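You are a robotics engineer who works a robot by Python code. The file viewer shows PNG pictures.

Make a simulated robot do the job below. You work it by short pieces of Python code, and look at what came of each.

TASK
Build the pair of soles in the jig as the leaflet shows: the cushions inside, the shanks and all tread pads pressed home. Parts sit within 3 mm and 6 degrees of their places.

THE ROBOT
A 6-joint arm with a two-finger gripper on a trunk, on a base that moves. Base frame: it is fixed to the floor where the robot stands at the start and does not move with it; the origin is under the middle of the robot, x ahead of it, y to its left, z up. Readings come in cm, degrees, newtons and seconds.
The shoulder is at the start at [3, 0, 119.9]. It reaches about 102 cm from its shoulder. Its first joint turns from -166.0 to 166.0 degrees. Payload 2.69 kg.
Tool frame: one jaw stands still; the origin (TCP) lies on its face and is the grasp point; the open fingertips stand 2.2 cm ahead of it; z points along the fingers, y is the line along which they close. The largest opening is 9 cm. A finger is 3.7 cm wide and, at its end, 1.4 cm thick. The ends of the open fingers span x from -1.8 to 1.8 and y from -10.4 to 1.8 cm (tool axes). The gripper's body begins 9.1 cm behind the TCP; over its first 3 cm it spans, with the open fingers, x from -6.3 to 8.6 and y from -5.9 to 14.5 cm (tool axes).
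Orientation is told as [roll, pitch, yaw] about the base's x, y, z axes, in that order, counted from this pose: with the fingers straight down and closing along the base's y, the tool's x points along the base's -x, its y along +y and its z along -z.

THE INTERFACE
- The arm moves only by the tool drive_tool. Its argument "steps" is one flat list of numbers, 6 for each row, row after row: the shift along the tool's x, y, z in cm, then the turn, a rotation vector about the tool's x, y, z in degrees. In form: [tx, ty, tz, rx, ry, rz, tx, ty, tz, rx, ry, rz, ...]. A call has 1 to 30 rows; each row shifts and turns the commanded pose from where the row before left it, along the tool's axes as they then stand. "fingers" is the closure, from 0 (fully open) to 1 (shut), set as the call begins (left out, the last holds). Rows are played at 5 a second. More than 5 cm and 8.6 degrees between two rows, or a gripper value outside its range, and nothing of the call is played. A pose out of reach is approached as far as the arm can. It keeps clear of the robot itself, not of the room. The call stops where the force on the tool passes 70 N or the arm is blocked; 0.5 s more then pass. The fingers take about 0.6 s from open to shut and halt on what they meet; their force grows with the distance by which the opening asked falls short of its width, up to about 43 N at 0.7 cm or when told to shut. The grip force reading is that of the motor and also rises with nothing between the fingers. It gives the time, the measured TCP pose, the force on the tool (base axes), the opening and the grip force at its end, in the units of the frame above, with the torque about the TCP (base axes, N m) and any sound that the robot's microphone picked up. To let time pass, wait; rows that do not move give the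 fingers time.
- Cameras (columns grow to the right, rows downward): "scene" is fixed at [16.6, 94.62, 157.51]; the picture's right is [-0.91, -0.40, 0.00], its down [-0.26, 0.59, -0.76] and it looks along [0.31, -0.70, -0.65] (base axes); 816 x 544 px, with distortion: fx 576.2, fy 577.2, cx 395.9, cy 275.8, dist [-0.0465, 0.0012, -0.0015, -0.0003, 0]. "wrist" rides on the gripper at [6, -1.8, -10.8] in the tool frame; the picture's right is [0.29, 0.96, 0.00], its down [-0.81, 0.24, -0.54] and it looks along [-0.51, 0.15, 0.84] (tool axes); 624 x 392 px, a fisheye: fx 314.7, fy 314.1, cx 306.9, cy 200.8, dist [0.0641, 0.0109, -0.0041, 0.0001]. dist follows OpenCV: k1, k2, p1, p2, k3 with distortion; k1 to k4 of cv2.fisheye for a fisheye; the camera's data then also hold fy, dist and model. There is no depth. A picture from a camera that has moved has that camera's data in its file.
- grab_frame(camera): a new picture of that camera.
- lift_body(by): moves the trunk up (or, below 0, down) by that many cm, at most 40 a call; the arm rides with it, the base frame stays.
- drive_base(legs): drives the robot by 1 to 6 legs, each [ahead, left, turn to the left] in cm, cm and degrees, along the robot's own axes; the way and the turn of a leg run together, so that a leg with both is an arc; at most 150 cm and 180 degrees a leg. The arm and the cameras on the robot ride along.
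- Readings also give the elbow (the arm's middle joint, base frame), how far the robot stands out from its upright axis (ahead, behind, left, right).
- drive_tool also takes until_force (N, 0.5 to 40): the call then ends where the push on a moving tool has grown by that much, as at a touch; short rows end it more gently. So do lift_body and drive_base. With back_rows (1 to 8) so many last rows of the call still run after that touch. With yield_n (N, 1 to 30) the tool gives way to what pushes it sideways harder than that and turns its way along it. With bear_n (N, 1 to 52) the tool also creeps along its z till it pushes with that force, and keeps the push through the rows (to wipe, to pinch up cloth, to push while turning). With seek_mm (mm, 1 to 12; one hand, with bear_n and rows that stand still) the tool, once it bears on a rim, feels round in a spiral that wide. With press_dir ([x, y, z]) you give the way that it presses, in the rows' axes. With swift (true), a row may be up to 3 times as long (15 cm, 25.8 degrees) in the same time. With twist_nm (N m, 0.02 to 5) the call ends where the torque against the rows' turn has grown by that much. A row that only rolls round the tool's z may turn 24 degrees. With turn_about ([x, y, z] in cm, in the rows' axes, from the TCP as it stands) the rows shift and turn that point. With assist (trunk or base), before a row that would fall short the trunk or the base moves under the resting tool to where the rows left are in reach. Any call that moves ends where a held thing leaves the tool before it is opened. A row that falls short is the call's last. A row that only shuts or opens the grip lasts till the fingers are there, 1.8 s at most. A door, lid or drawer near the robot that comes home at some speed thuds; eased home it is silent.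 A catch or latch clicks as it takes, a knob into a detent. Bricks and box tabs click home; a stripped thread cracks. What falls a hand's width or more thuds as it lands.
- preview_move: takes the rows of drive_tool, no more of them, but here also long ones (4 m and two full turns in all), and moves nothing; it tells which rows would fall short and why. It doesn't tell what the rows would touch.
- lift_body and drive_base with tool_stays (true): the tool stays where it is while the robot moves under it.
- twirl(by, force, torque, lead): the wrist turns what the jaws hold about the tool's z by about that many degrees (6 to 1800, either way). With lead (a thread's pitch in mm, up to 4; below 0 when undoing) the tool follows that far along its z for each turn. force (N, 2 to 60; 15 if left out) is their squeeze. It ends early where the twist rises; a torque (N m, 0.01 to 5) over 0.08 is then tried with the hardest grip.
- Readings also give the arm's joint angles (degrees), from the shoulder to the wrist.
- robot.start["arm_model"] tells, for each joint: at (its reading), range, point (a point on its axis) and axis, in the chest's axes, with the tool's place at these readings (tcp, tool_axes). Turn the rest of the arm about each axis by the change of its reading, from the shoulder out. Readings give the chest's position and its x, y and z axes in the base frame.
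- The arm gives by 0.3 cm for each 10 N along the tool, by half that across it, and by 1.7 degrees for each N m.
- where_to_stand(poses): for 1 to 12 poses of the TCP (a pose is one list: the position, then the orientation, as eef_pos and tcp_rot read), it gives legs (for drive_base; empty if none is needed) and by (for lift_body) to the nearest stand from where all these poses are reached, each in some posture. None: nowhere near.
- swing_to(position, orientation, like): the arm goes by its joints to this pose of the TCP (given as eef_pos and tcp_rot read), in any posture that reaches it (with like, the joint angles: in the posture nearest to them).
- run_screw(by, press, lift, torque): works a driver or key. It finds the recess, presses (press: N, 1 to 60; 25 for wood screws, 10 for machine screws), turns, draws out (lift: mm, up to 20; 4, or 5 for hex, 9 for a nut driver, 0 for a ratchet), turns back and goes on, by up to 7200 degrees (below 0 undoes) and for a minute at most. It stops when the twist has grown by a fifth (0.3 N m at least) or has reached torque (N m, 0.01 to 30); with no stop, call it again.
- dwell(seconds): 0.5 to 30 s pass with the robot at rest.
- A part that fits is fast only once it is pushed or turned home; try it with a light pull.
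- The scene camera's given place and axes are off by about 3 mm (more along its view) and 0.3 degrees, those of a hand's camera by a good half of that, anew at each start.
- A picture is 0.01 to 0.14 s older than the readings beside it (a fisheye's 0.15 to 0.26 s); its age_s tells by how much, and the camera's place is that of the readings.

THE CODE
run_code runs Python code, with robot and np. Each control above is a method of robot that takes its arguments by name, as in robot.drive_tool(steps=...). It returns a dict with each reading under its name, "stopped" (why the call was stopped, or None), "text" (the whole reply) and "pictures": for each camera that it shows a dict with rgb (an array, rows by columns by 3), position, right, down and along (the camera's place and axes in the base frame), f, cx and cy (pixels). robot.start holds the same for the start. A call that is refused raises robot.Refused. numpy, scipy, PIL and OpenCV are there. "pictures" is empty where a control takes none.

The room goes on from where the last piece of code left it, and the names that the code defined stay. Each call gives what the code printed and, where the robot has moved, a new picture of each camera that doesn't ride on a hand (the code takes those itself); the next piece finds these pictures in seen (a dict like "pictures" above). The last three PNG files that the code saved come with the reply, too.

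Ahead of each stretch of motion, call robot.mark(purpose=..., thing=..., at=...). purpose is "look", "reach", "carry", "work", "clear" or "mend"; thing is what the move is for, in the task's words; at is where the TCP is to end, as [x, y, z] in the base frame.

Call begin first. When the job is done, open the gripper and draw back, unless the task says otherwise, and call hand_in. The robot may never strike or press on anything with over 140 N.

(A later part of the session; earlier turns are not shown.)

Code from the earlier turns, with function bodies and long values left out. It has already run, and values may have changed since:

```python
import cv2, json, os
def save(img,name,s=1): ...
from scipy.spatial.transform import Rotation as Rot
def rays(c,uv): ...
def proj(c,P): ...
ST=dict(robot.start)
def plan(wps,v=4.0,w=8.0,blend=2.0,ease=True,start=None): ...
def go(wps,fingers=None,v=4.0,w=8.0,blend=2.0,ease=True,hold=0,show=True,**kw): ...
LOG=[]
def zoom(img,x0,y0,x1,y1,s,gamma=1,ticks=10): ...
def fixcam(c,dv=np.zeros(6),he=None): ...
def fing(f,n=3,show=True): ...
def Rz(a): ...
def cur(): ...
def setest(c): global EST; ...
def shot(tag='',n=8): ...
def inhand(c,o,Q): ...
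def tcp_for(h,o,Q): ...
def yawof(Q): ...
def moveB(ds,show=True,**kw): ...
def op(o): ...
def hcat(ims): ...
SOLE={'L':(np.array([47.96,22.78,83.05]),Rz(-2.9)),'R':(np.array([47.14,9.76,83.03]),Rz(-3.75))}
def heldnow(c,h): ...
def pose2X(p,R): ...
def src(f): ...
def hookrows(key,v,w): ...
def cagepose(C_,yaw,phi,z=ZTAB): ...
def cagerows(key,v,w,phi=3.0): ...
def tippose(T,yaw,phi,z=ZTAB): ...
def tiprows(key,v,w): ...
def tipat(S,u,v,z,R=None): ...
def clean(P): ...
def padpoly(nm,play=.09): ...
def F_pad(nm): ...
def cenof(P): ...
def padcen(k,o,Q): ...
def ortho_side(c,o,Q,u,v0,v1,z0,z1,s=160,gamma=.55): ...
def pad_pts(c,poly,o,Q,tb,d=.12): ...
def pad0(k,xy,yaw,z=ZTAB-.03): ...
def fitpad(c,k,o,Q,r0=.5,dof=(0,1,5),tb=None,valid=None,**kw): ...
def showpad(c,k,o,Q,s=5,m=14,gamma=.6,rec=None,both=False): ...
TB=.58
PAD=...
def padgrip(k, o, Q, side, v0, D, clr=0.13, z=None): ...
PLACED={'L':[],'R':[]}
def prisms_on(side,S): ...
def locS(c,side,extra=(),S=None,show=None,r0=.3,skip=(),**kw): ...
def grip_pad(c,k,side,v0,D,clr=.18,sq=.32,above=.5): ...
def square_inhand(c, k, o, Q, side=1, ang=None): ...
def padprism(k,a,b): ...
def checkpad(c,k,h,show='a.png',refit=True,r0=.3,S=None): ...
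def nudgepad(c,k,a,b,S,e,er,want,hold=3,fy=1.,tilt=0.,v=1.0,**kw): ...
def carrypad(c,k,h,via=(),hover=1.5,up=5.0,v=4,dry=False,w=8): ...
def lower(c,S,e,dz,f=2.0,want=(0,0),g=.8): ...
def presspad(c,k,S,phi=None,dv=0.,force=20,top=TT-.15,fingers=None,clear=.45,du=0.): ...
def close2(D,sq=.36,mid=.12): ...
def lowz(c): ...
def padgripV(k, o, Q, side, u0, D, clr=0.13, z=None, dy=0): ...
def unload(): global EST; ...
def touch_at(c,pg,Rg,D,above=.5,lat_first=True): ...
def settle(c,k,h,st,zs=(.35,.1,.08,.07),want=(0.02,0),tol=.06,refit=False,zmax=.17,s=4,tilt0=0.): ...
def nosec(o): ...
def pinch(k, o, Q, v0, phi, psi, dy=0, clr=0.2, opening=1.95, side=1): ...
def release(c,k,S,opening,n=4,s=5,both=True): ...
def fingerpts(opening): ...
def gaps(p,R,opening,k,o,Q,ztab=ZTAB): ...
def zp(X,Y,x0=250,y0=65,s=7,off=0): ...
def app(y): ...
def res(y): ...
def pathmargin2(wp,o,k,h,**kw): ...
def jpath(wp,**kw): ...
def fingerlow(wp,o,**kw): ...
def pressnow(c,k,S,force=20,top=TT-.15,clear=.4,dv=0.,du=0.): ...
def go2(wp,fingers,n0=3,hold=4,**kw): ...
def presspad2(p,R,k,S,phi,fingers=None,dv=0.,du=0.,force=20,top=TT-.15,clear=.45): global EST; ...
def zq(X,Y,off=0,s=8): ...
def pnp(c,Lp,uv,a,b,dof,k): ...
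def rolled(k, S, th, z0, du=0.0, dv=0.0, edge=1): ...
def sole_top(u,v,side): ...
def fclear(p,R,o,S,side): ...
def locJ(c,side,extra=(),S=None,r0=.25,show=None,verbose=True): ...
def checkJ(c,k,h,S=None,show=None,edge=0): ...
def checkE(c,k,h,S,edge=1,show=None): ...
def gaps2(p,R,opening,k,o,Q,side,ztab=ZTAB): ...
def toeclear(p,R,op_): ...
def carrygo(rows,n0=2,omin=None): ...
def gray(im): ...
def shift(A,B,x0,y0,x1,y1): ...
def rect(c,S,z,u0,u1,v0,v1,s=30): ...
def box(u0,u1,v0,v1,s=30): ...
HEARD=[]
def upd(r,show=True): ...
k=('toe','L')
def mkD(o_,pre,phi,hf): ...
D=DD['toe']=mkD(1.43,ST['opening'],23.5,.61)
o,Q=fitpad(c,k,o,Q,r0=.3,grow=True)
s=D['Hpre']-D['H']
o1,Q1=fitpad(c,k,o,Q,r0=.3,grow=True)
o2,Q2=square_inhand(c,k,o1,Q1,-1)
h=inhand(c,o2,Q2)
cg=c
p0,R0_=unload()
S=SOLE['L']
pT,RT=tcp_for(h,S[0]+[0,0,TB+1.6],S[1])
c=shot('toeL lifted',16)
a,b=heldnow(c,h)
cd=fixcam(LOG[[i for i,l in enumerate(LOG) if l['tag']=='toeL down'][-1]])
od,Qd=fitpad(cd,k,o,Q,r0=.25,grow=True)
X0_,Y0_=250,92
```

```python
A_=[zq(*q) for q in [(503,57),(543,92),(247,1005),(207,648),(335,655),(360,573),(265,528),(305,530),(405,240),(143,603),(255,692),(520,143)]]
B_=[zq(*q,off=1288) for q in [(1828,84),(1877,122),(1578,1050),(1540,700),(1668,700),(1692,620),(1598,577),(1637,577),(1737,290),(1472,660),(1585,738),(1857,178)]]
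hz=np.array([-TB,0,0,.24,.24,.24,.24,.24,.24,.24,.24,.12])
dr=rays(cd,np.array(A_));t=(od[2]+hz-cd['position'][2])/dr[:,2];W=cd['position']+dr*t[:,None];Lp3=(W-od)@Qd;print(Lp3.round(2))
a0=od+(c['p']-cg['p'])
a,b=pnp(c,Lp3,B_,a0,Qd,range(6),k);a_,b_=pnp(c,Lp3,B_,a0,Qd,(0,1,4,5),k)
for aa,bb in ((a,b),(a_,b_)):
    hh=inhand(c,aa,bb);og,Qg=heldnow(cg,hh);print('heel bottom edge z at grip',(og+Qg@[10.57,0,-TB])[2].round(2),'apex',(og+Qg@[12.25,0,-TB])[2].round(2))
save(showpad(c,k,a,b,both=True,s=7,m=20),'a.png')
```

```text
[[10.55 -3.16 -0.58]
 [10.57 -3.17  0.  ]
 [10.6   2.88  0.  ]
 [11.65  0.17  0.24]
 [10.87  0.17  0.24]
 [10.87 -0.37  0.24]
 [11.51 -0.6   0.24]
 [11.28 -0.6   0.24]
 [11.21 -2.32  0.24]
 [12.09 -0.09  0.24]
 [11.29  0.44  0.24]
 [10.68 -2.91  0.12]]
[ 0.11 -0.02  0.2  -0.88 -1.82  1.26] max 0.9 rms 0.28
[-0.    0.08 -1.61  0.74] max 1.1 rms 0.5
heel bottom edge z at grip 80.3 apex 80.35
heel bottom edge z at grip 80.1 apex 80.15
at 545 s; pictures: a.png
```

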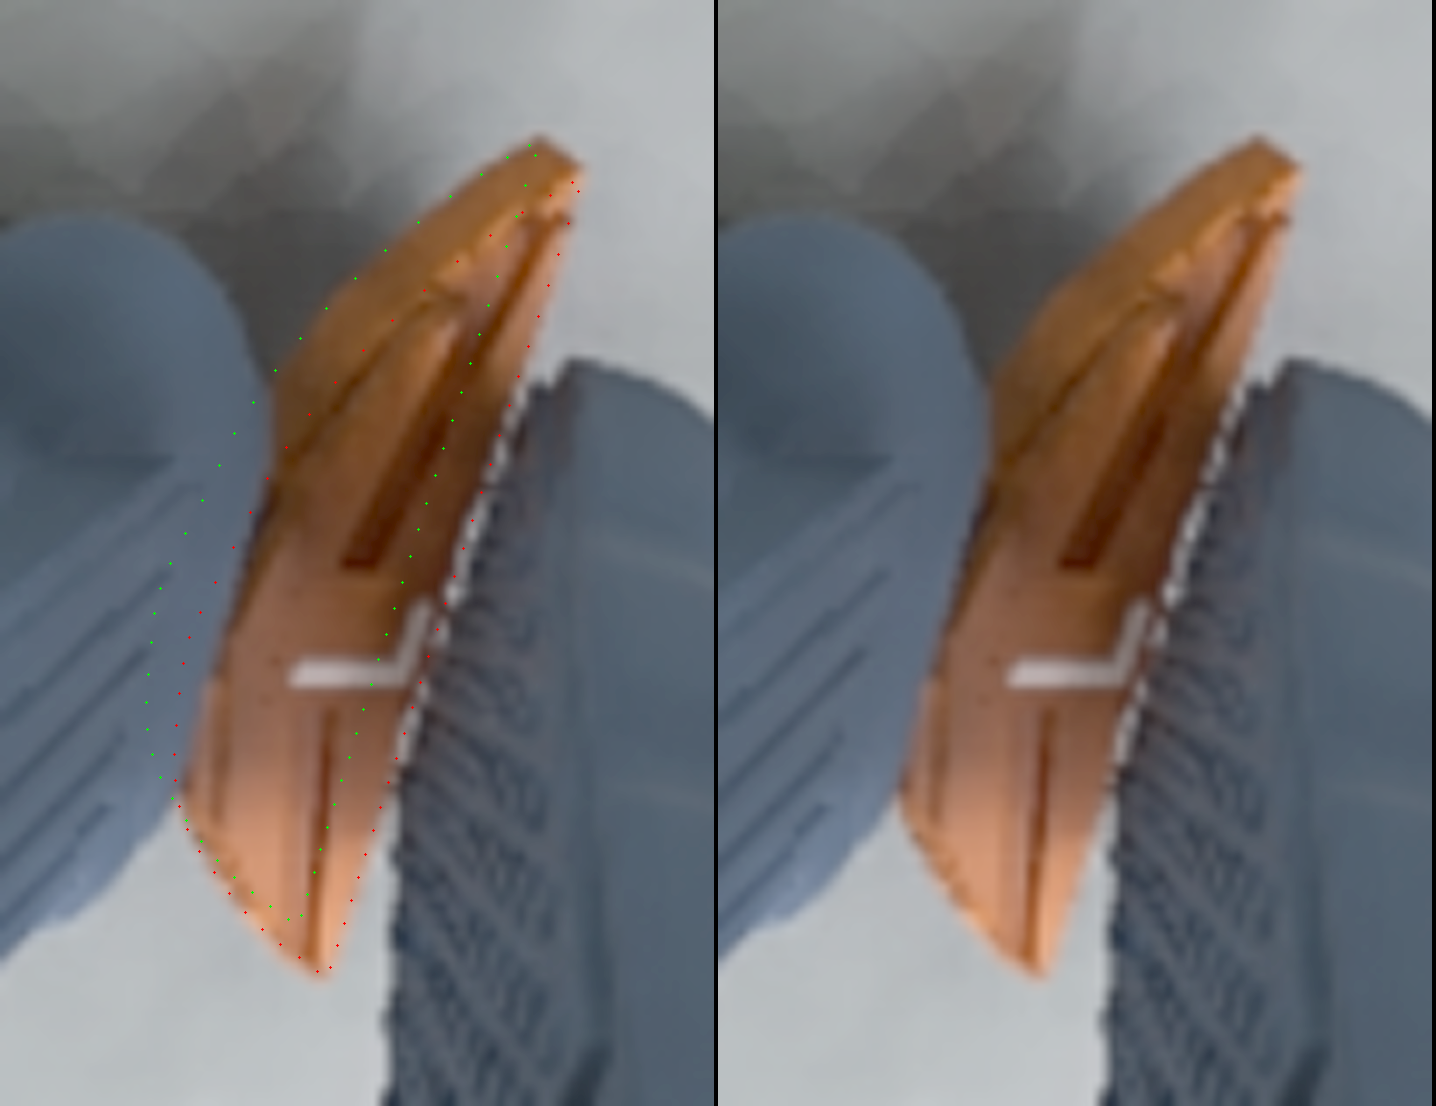

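```python
ce3=np.r_[cenof(PAD[k]),0]
for dyw in (0,.5,1.):
    Qy=Rz(yawof(Qd)+dyw);aa,bb=pnp(c,Lp3,B_,a0+Qd@ce3-Qy@ce3,Qy,(0,1,2,4),k)
    if dyw==.5: a,b=aa,bb
h=inhand(c,a,b);setest(c);p0,R0_=cur();S=SOLE['L']
Qp=S[1]@Rot.from_euler('y',-1.8,degrees=True).as_matrix()
pT,RT=tcp_for(h,S[0]+S[1]@ce3-Qp@ce3+[0,0,TB+1.6],Qp);print(pose2X(pT,RT))
wp=[(p0+[-.3,-1,2.2],R0_),(p0+[-1.5,-9,5],R0_),(pT+[0,7,2.6],RT),(pT+[0,0,1.1],RT),(pT,RT)]
print(pathmargin2(wp,1.35,k,h,v=3.6,blend=1.2))
t_=robot.preview_move(steps=[float(x) for x in plan(wp,v=3.6,blend=1.2).ravel()])['text'];print(t_)
if 'every row' in t_:
    r=go(wp,v=3.6,blend=1.2,hold=4);cl=c
    c=shot('toeL over',16);st=checkpad(c,k,h,show='w.png',refit=False,r0=.4);a,b,S,e,er=st
    a,b,S3,e,er=checkJ(c,k,h,S=S)
    save(showpad(c,k,a,b,both=True,m=28,rec=S,s=6),'a.png')
```

```text
[ 0.09  0.01  0.15 -3.31] max 1.34 rms 0.45
[ 0.09  0.01  0.16 -2.43] max 1.07 rms 0.34
[ 0.08  0.01  0.16 -1.54] max 1.1 rms 0.33
[58.977 22.229 86.786 86.664 24.239 -0.053]
[[ 2.7  3.6  4.9  6.1  7.3  8.4  9.   9.   9.   9.   9.   9.   8.7]
 [28.8 29.1 29.4 29.7 29.9 30.1 27.2 24.1 21.1 18.3 15.4 13.  12.4]
 [82.4 84.2 85.4 86.3 86.5 86.7 86.8 87.  87.1 87.2 86.5 85.6 84.7]]
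every row is in reach
t 549.3 pos [59.3, 22.31, 86.76] rot [24.3, 0.0, 86.6] F [0.3, -0.3, 0.7] M [0.01, -0.01, 0.02] open 1.35 grip 15.2 | stop: 
    ['mean force: [0.02, -0.18, -0.25]']
fit [46.85  23.268 82.391] [ 0.003 -0.01  -3.489] n 32 / 295 med 0.031 grow 0.0
   bottom centre - place [ 1.215 -0.059  2.27 ] turn [ 0.066 -1.795  0.551]
joint [47.252 23.158 82.625] [-0.04 -1.81 -3.07] n 46 48 med 0.022 grow 0.031
   bottom centre - place [ 0.866 -0.063  1.656] turn [0.11 0.01 0.13]
at 549 s; pictures: scene, w.png, a.png
```

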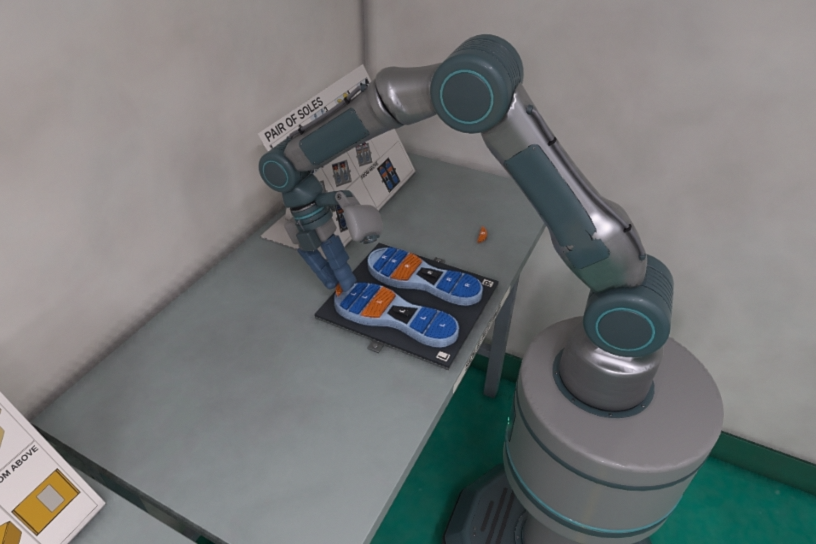

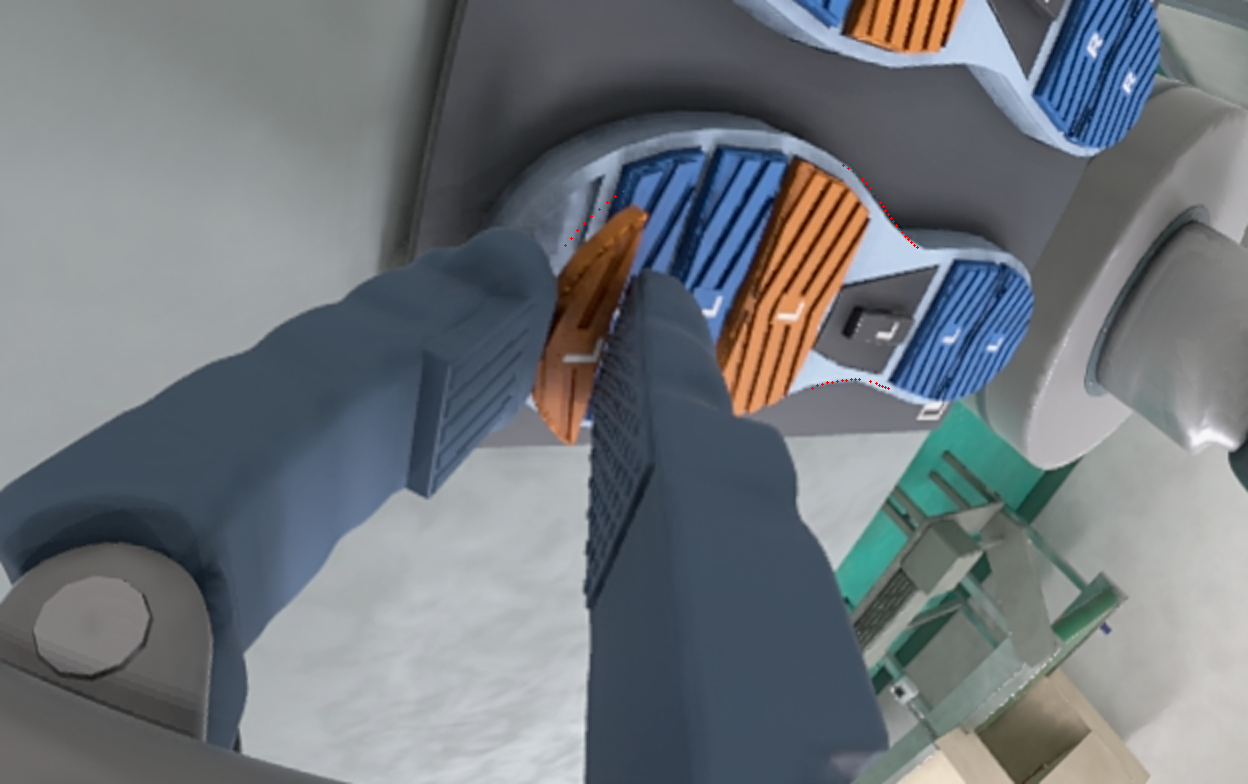

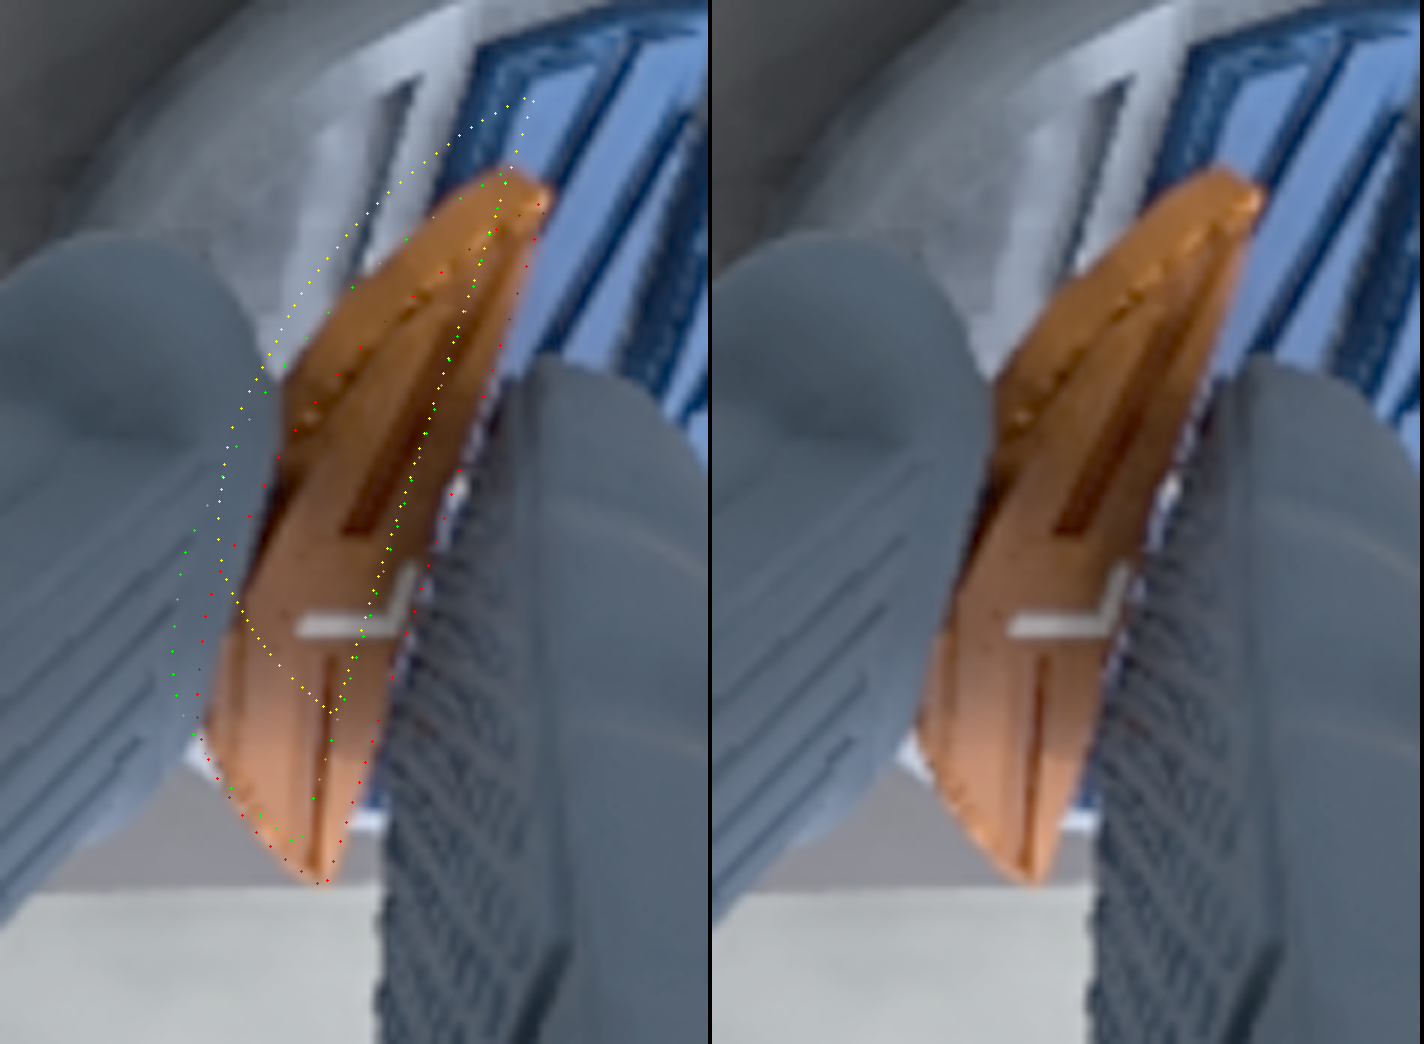

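```python
for st0 in [(np.array([47.85,23.03,83.03]),Rz(-2.9)),(np.array([48.0,23.0,83.03]),Rz(-2.9)),(np.array([47.9,23.2,83.0]),Rz(-3.2))]:
    a,b,S3,e,er=checkJ(c,k,h,S=st0,show='w.png')
save(showpad(c,k,a,b,both=True,m=32,rec=S3,s=6),'a.png')
```

```text
joint [47.499 23.068 82.723] [ 0.35  0.69 -2.98] n 46 42 med 0.03 grow 0.052
   bottom centre - place [0.532 0.01  2.082] turn [-0.28 -2.49  0.06]
joint [48.173 22.925 82.965] [-0.11 -0.02 -2.93] n 50 59 med 0.018 grow -0.012
   bottom centre - place [-0.124  0.091  1.695] turn [ 0.18 -1.79 -0.01]
joint [47.612 23.074 82.722] [ 0.1  -0.24 -3.29] n 44 57 med 0.022 grow 0.056
   bottom centre - place [0.451 0.051 1.892] turn [-0.03 -1.56  0.35]
at 549 s; pictures: w.png, a.png
```

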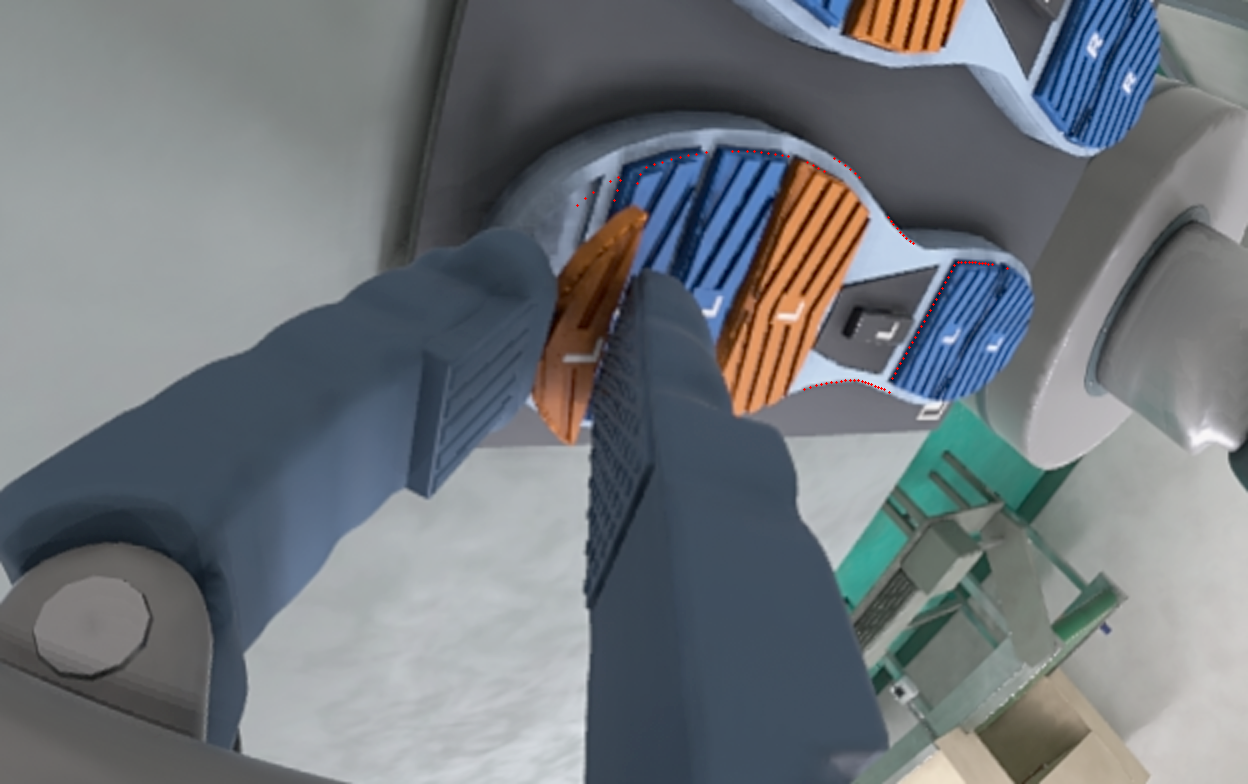

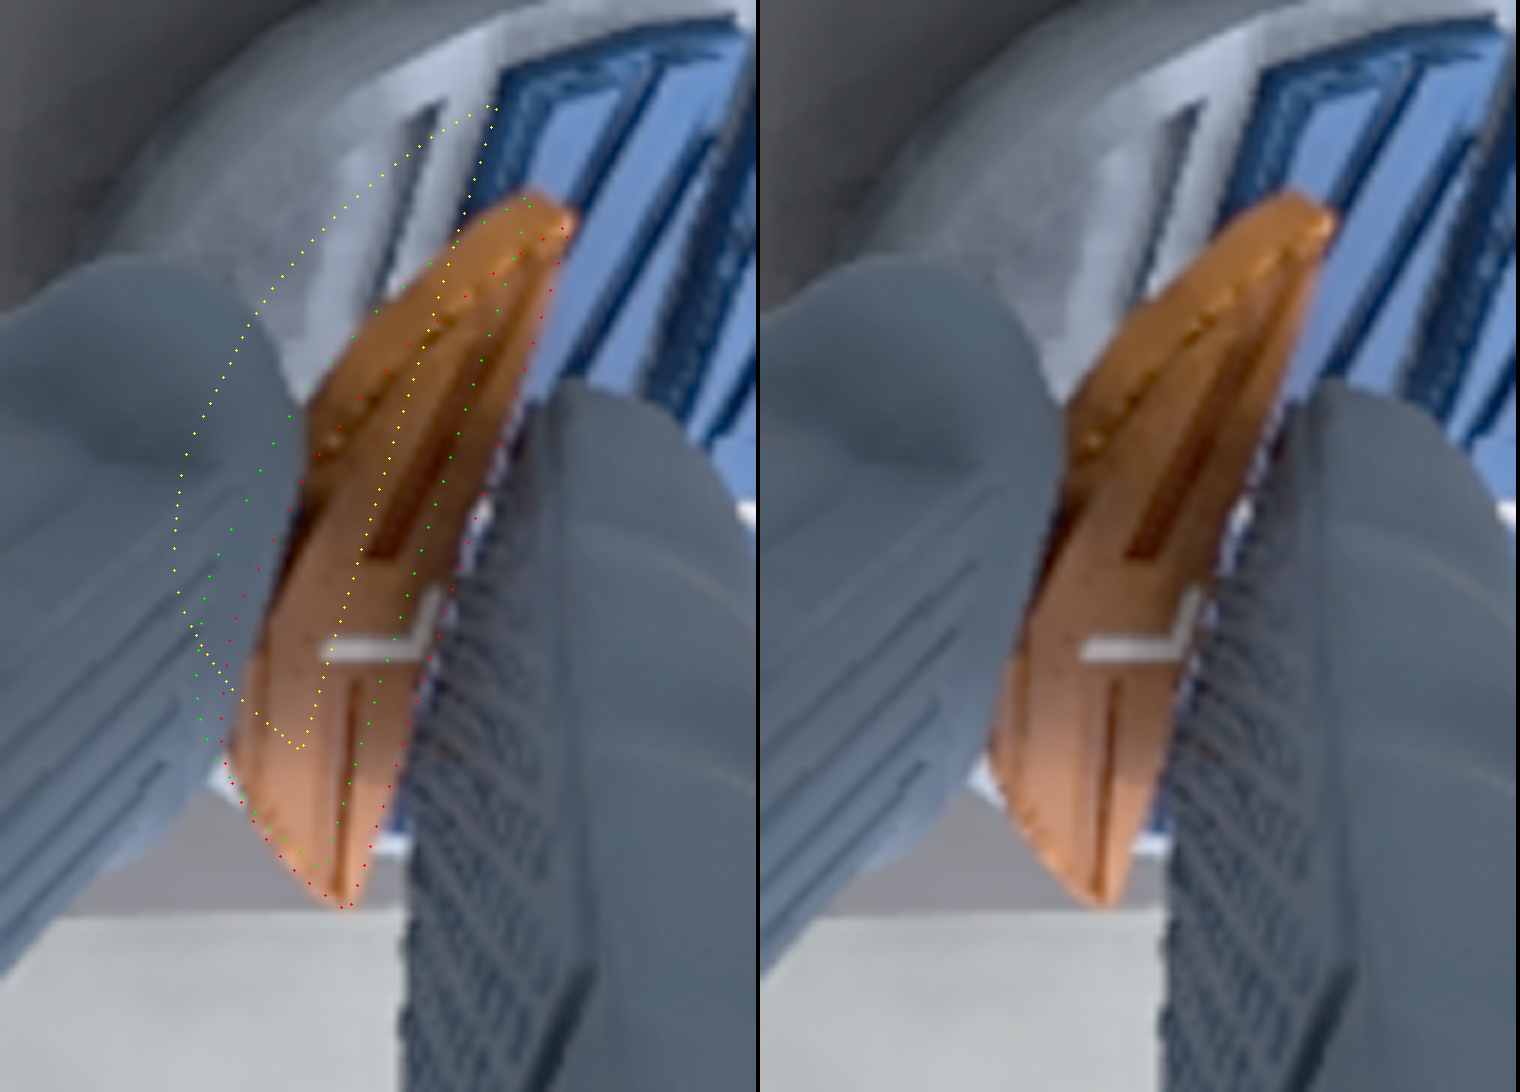

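```python
a,b,S,e,er=checkJ(c,k,h,S=(np.array([48.17,22.93,82.98]),Rz(-2.9)),show='w.png')
save(showpad(c,k,a,b,both=True,m=32,rec=S,s=6),'a.png')
```

```text
joint [48.172 22.925 82.964] [-0.11 -0.02 -2.93] n 50 59 med 0.018 grow -0.012
   bottom centre - place [-0.124  0.091  1.695] turn [ 0.18 -1.79 -0.01]
at 549 s; pictures: w.png, a.png
```

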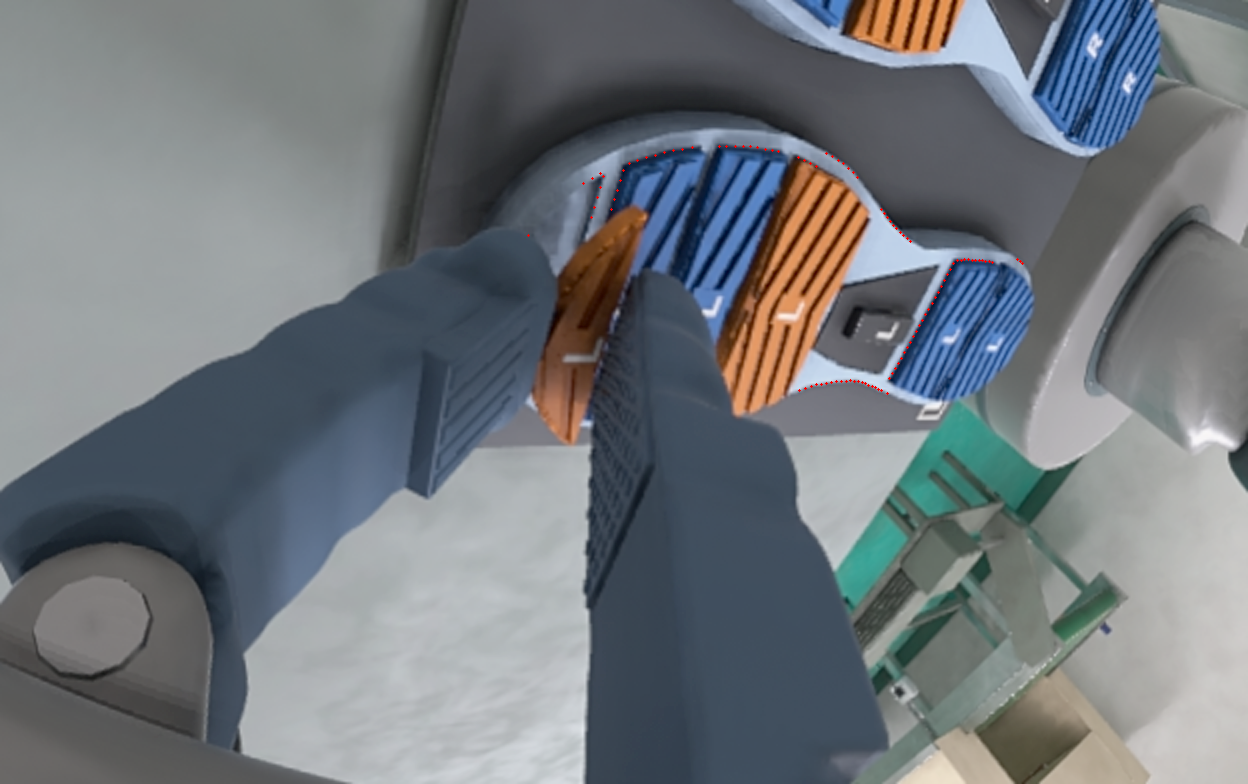

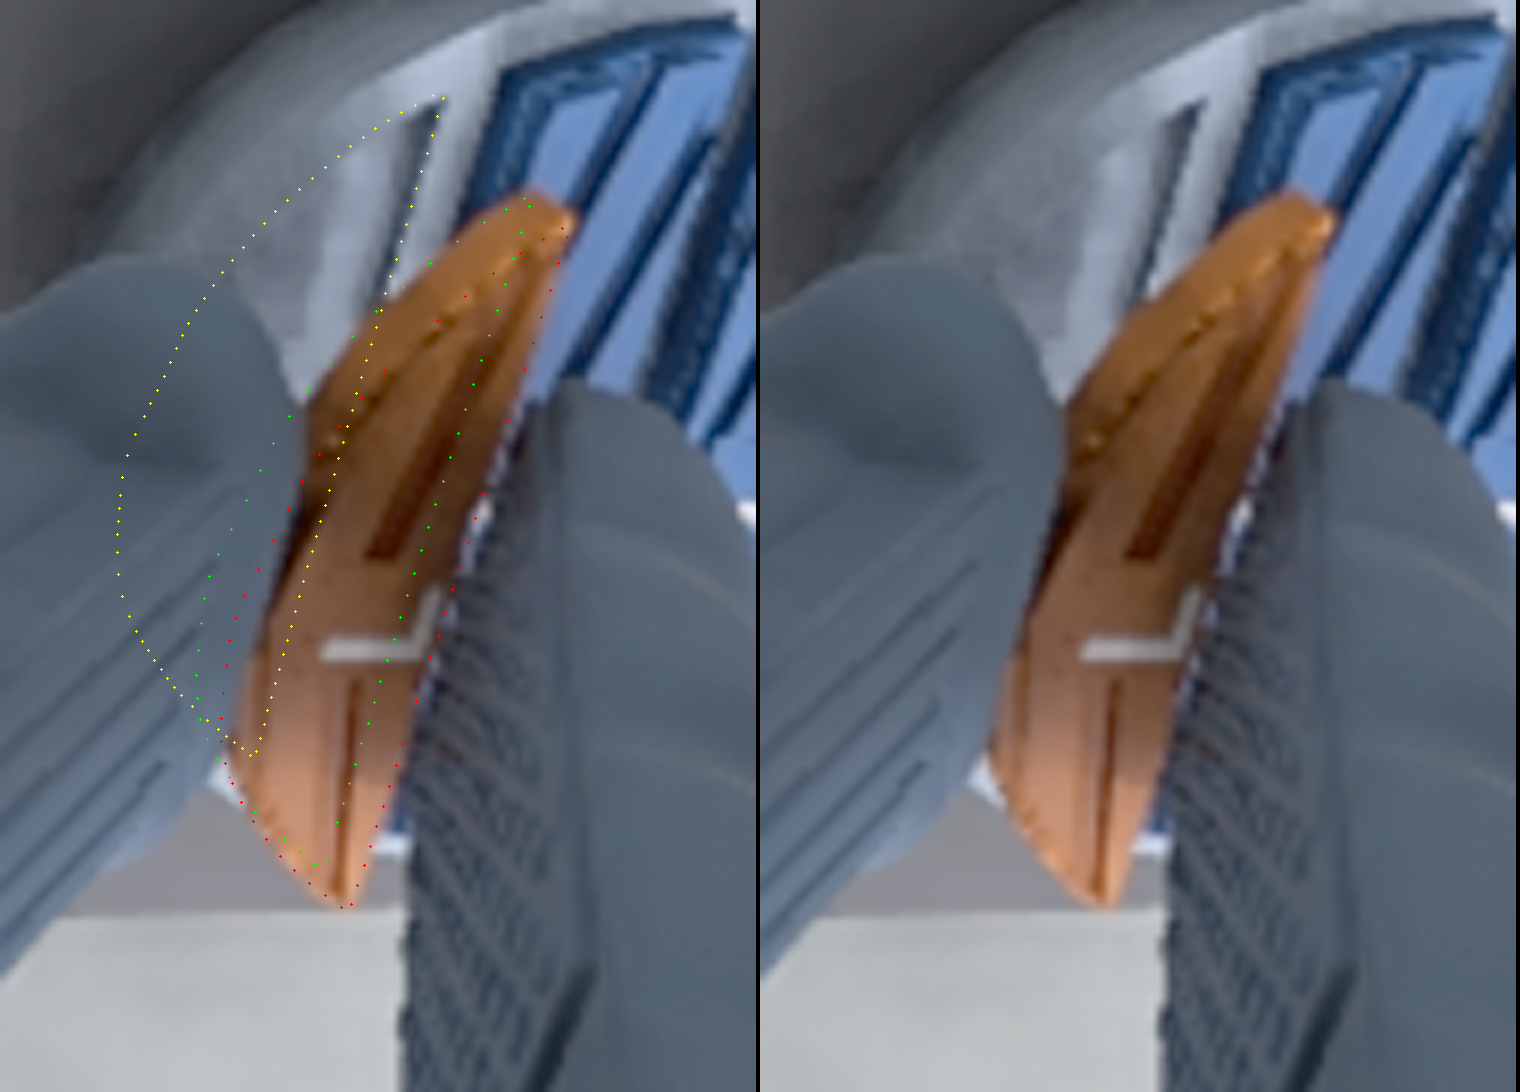

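```python
r=nudgepad(c,k,a,b,S,e,er,(0.02,0.0,.45),fy=0.,tilt=0.,v=.7)
def bestJ(c,k,h,S,show=None):
    a,b=heldnow(c,h);cands=[]
    import io,contextlib
    for d in ([0,0,0],[.12,0,0],[-.12,0,0],[0,.15,0],[0,-.15,0]):
        f=io.StringIO()
        with contextlib.redirect_stdout(f): S_=locJ(c,k[1],padprism(k,a,b),S=(S[0]+d,Rz(yawof(S[1]))))
        t=f.getvalue().split();med=float(t[t.index('med')+1]);gr=float(t[-1]);cands.append((med+.15*abs(gr-.005),S_))
    S_=min(cands,key=lambda x:x[0])[1];print('   candidates',[(round(x[0],3),x[1][0].round(2).tolist()) for x in cands])
    return checkJ(c,k,h,S=(S_[0],Rz(yawof(S_[1]))),show=show)
c=shot('toeL low',16);a,b,S,e,er=bestJ(c,k,h,S)
save(showpad(c,k,a,b,both=True,m=25,rec=S,s=7,gamma=.5),'a.png')
```

```text
t 550.4 pos [59.31, 22.14, 85.62] rot [24.3, -0.1, 86.6] F [-0.2, 0.2, -2.0] M [-0.02, 0.02, -0.02] open 1.35 grip 15.1 | stop: 
    ['mean force: [0.05, 0.25, 0.09]']
   candidates [(0.021, [48.15, 22.87, 83.02]), (0.021, [48.16, 22.86, 83.02]), (0.021, [48.16, 22.87, 83.03]), (0.021, [48.15, 22.87, 83.03]), (0.021, [48.15, 22.87, 83.03])]
joint [48.155 22.865 83.028] [ 0.03 -0.11 -3.03] n 47 56 med 0.015 grow -0.029
   bottom centre - place [-0.007  0.096  0.465] turn [ 0.1  -1.69  0.06]
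at 550 s; pictures: scene, a.png
```

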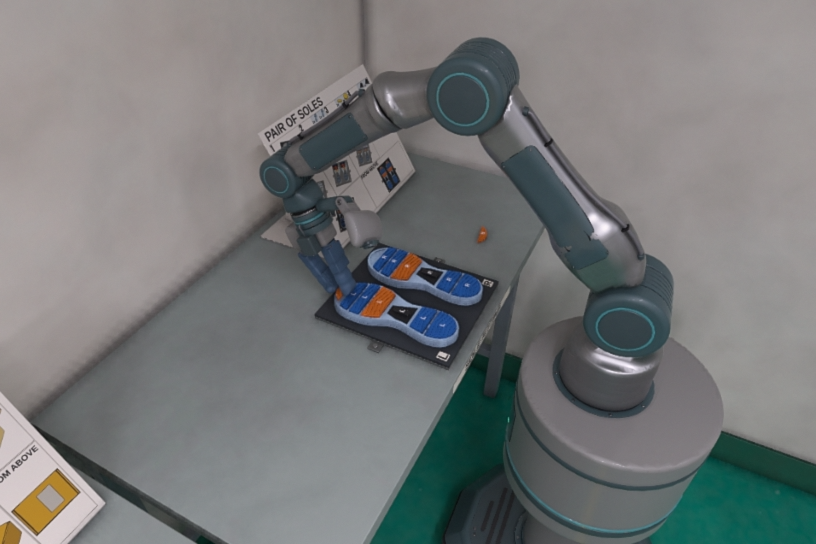

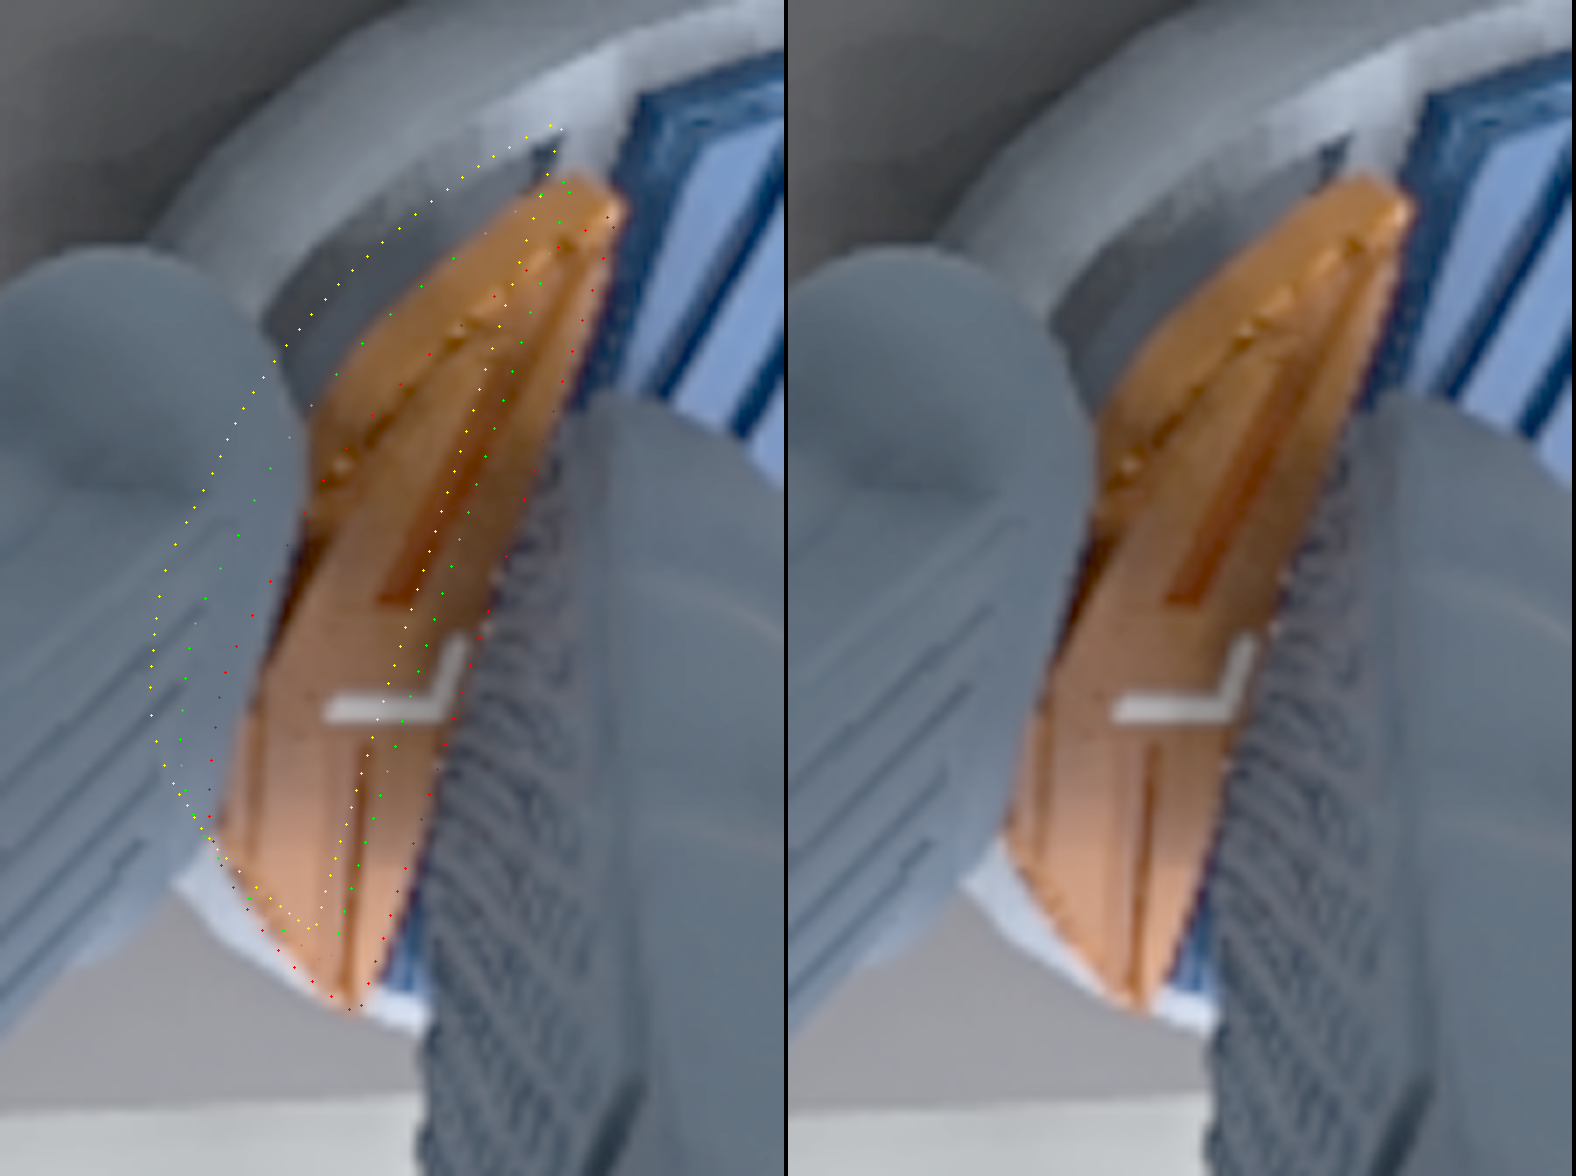

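```python
print(k,ST['t'],ST['eef_pos'],ST['opening'],PLACED,HEARD)
c=shot('toeL low b',16);a,b,S,e,er=checkJ(c,k,h,S=(S[0],Rz(yawof(S[1]))))
if abs(e[0])<.15 and abs(e[1])<.25 and .3<e[2]<.65:
    r=nudgepad(c,k,a,b,S,e,er,(0.01,0.035,.15),fy=0.,tilt=0.,v=.2)
    c=shot('toeL low2',16);a,b,S,e,er=bestJ(c,k,h,S)
save(showpad(c,k,a,b,both=True,m=25,rec=S,s=7,gamma=.5),'a.png')
```

```text
('toe', 'L') 550.4 [59.31, 22.14, 85.62] 1.35 {'L': ['hf', 'heel', 's1', 'ball', 's2'], 'R': ['hf', 'heel', 'ball', 's1', 's2']} []
joint [48.154 22.866 83.025] [ 0.02 -0.11 -3.03] n 46 56 med 0.016 grow -0.029
   bottom centre - place [-0.006  0.096  0.468] turn [ 0.11 -1.69  0.07]
t 551.5 pos [59.46, 22.06, 85.18] rot [24.3, -0.1, 86.6] F [1.2, -0.8, 0.5] M [0.03, -0.06, -0.01] open 1.35 grip 15.5 | stop: 
    ['mean force: [0.76, 0.27, 1.33]']
   candidates [(0.021, [48.26, 22.86, 82.95]), (0.021, [48.26, 22.86, 82.95]), (0.02, [48.26, 22.86, 82.95]), (0.021, [48.26, 22.86, 82.95]), (0.021, [48.26, 22.86, 82.95])]
joint [48.259 22.861 82.946] [ 0.08 -0.09 -2.95] n 40 55 med 0.015 grow -0.035
   bottom centre - place [-0.027  0.018  0.129] turn [ 0.06 -1.7   0.03]
at 552 s; pictures: scene, a.png
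```

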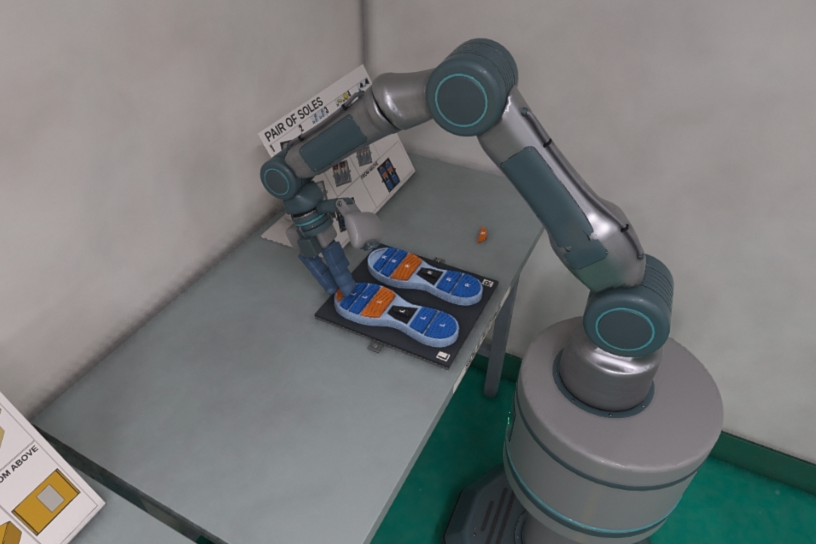

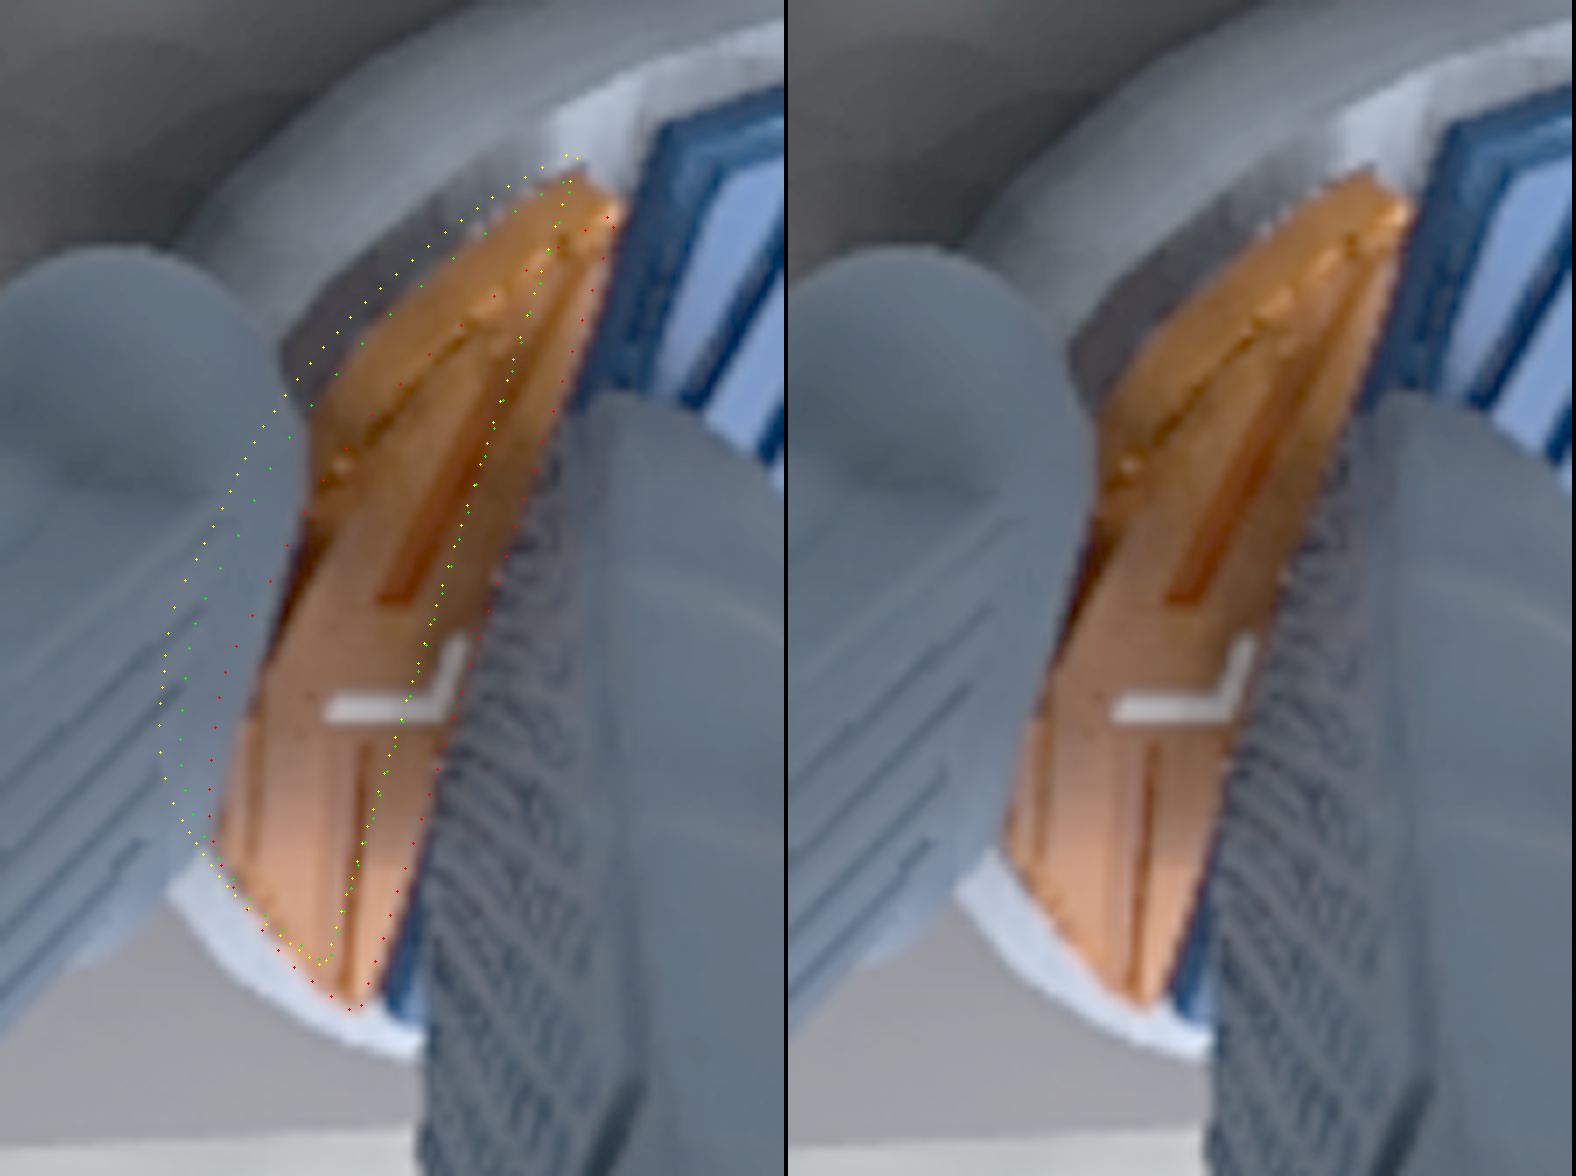

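```python
print(ST['t'],ST['eef_pos'],HEARD)
c=shot('toeL low2b',32)
cp=fixcam(LOG[[i for i,l in enumerate(LOG) if l['tag']=='toeL low b'][-1]])
def enh(im,x0,y0,x1,y1,s):
    z=cv2.resize(im[y0:y1,x0:x1].astype(np.float32),None,fx=s,fy=s,interpolation=cv2.INTER_CUBIC);z=np.log(np.clip(z,1,255)+8)
    lo,hi=np.percentile(z,[1,99.5]);return (255*np.clip((z-lo)/(hi-lo),0,1)).astype(np.uint8)
save(hcat([enh(cp['rgb'],268,88,334,148,14),enh(c['rgb'],268,88,334,148,14)]),'a.png')
a,b,S,e,er=checkJ(c,k,h,S=(S[0],Rz(yawof(S[1]))))
for nm,P in (('pad near corner bottom',a+b@[10.57,-3.14,-TB]),('same at z=0',a+b@[10.57,-3.14,-TB]-[0,0,e[2]]),('nominal at z=0',S[0]+S[1]@[10.57,-3.14,0])):
    print(nm,((proj(c,np.array([P]))[0]+.5-[268,88])*14+[66*14+4,0]).round())
```

```text
551.5 [59.46, 22.06, 85.18] []
joint [48.258 22.862 82.945] [ 0.09 -0.1  -2.96] n 40 55 med 0.015 grow -0.035
   bottom centre - place [-0.025  0.018  0.129] turn [ 0.06 -1.7   0.04]
pad near corner bottom [1614.  214.]
same at z=0 [1596.  199.]
nominal at z=0 [1595.  195.]
at 552 s; pictures: a.png
```

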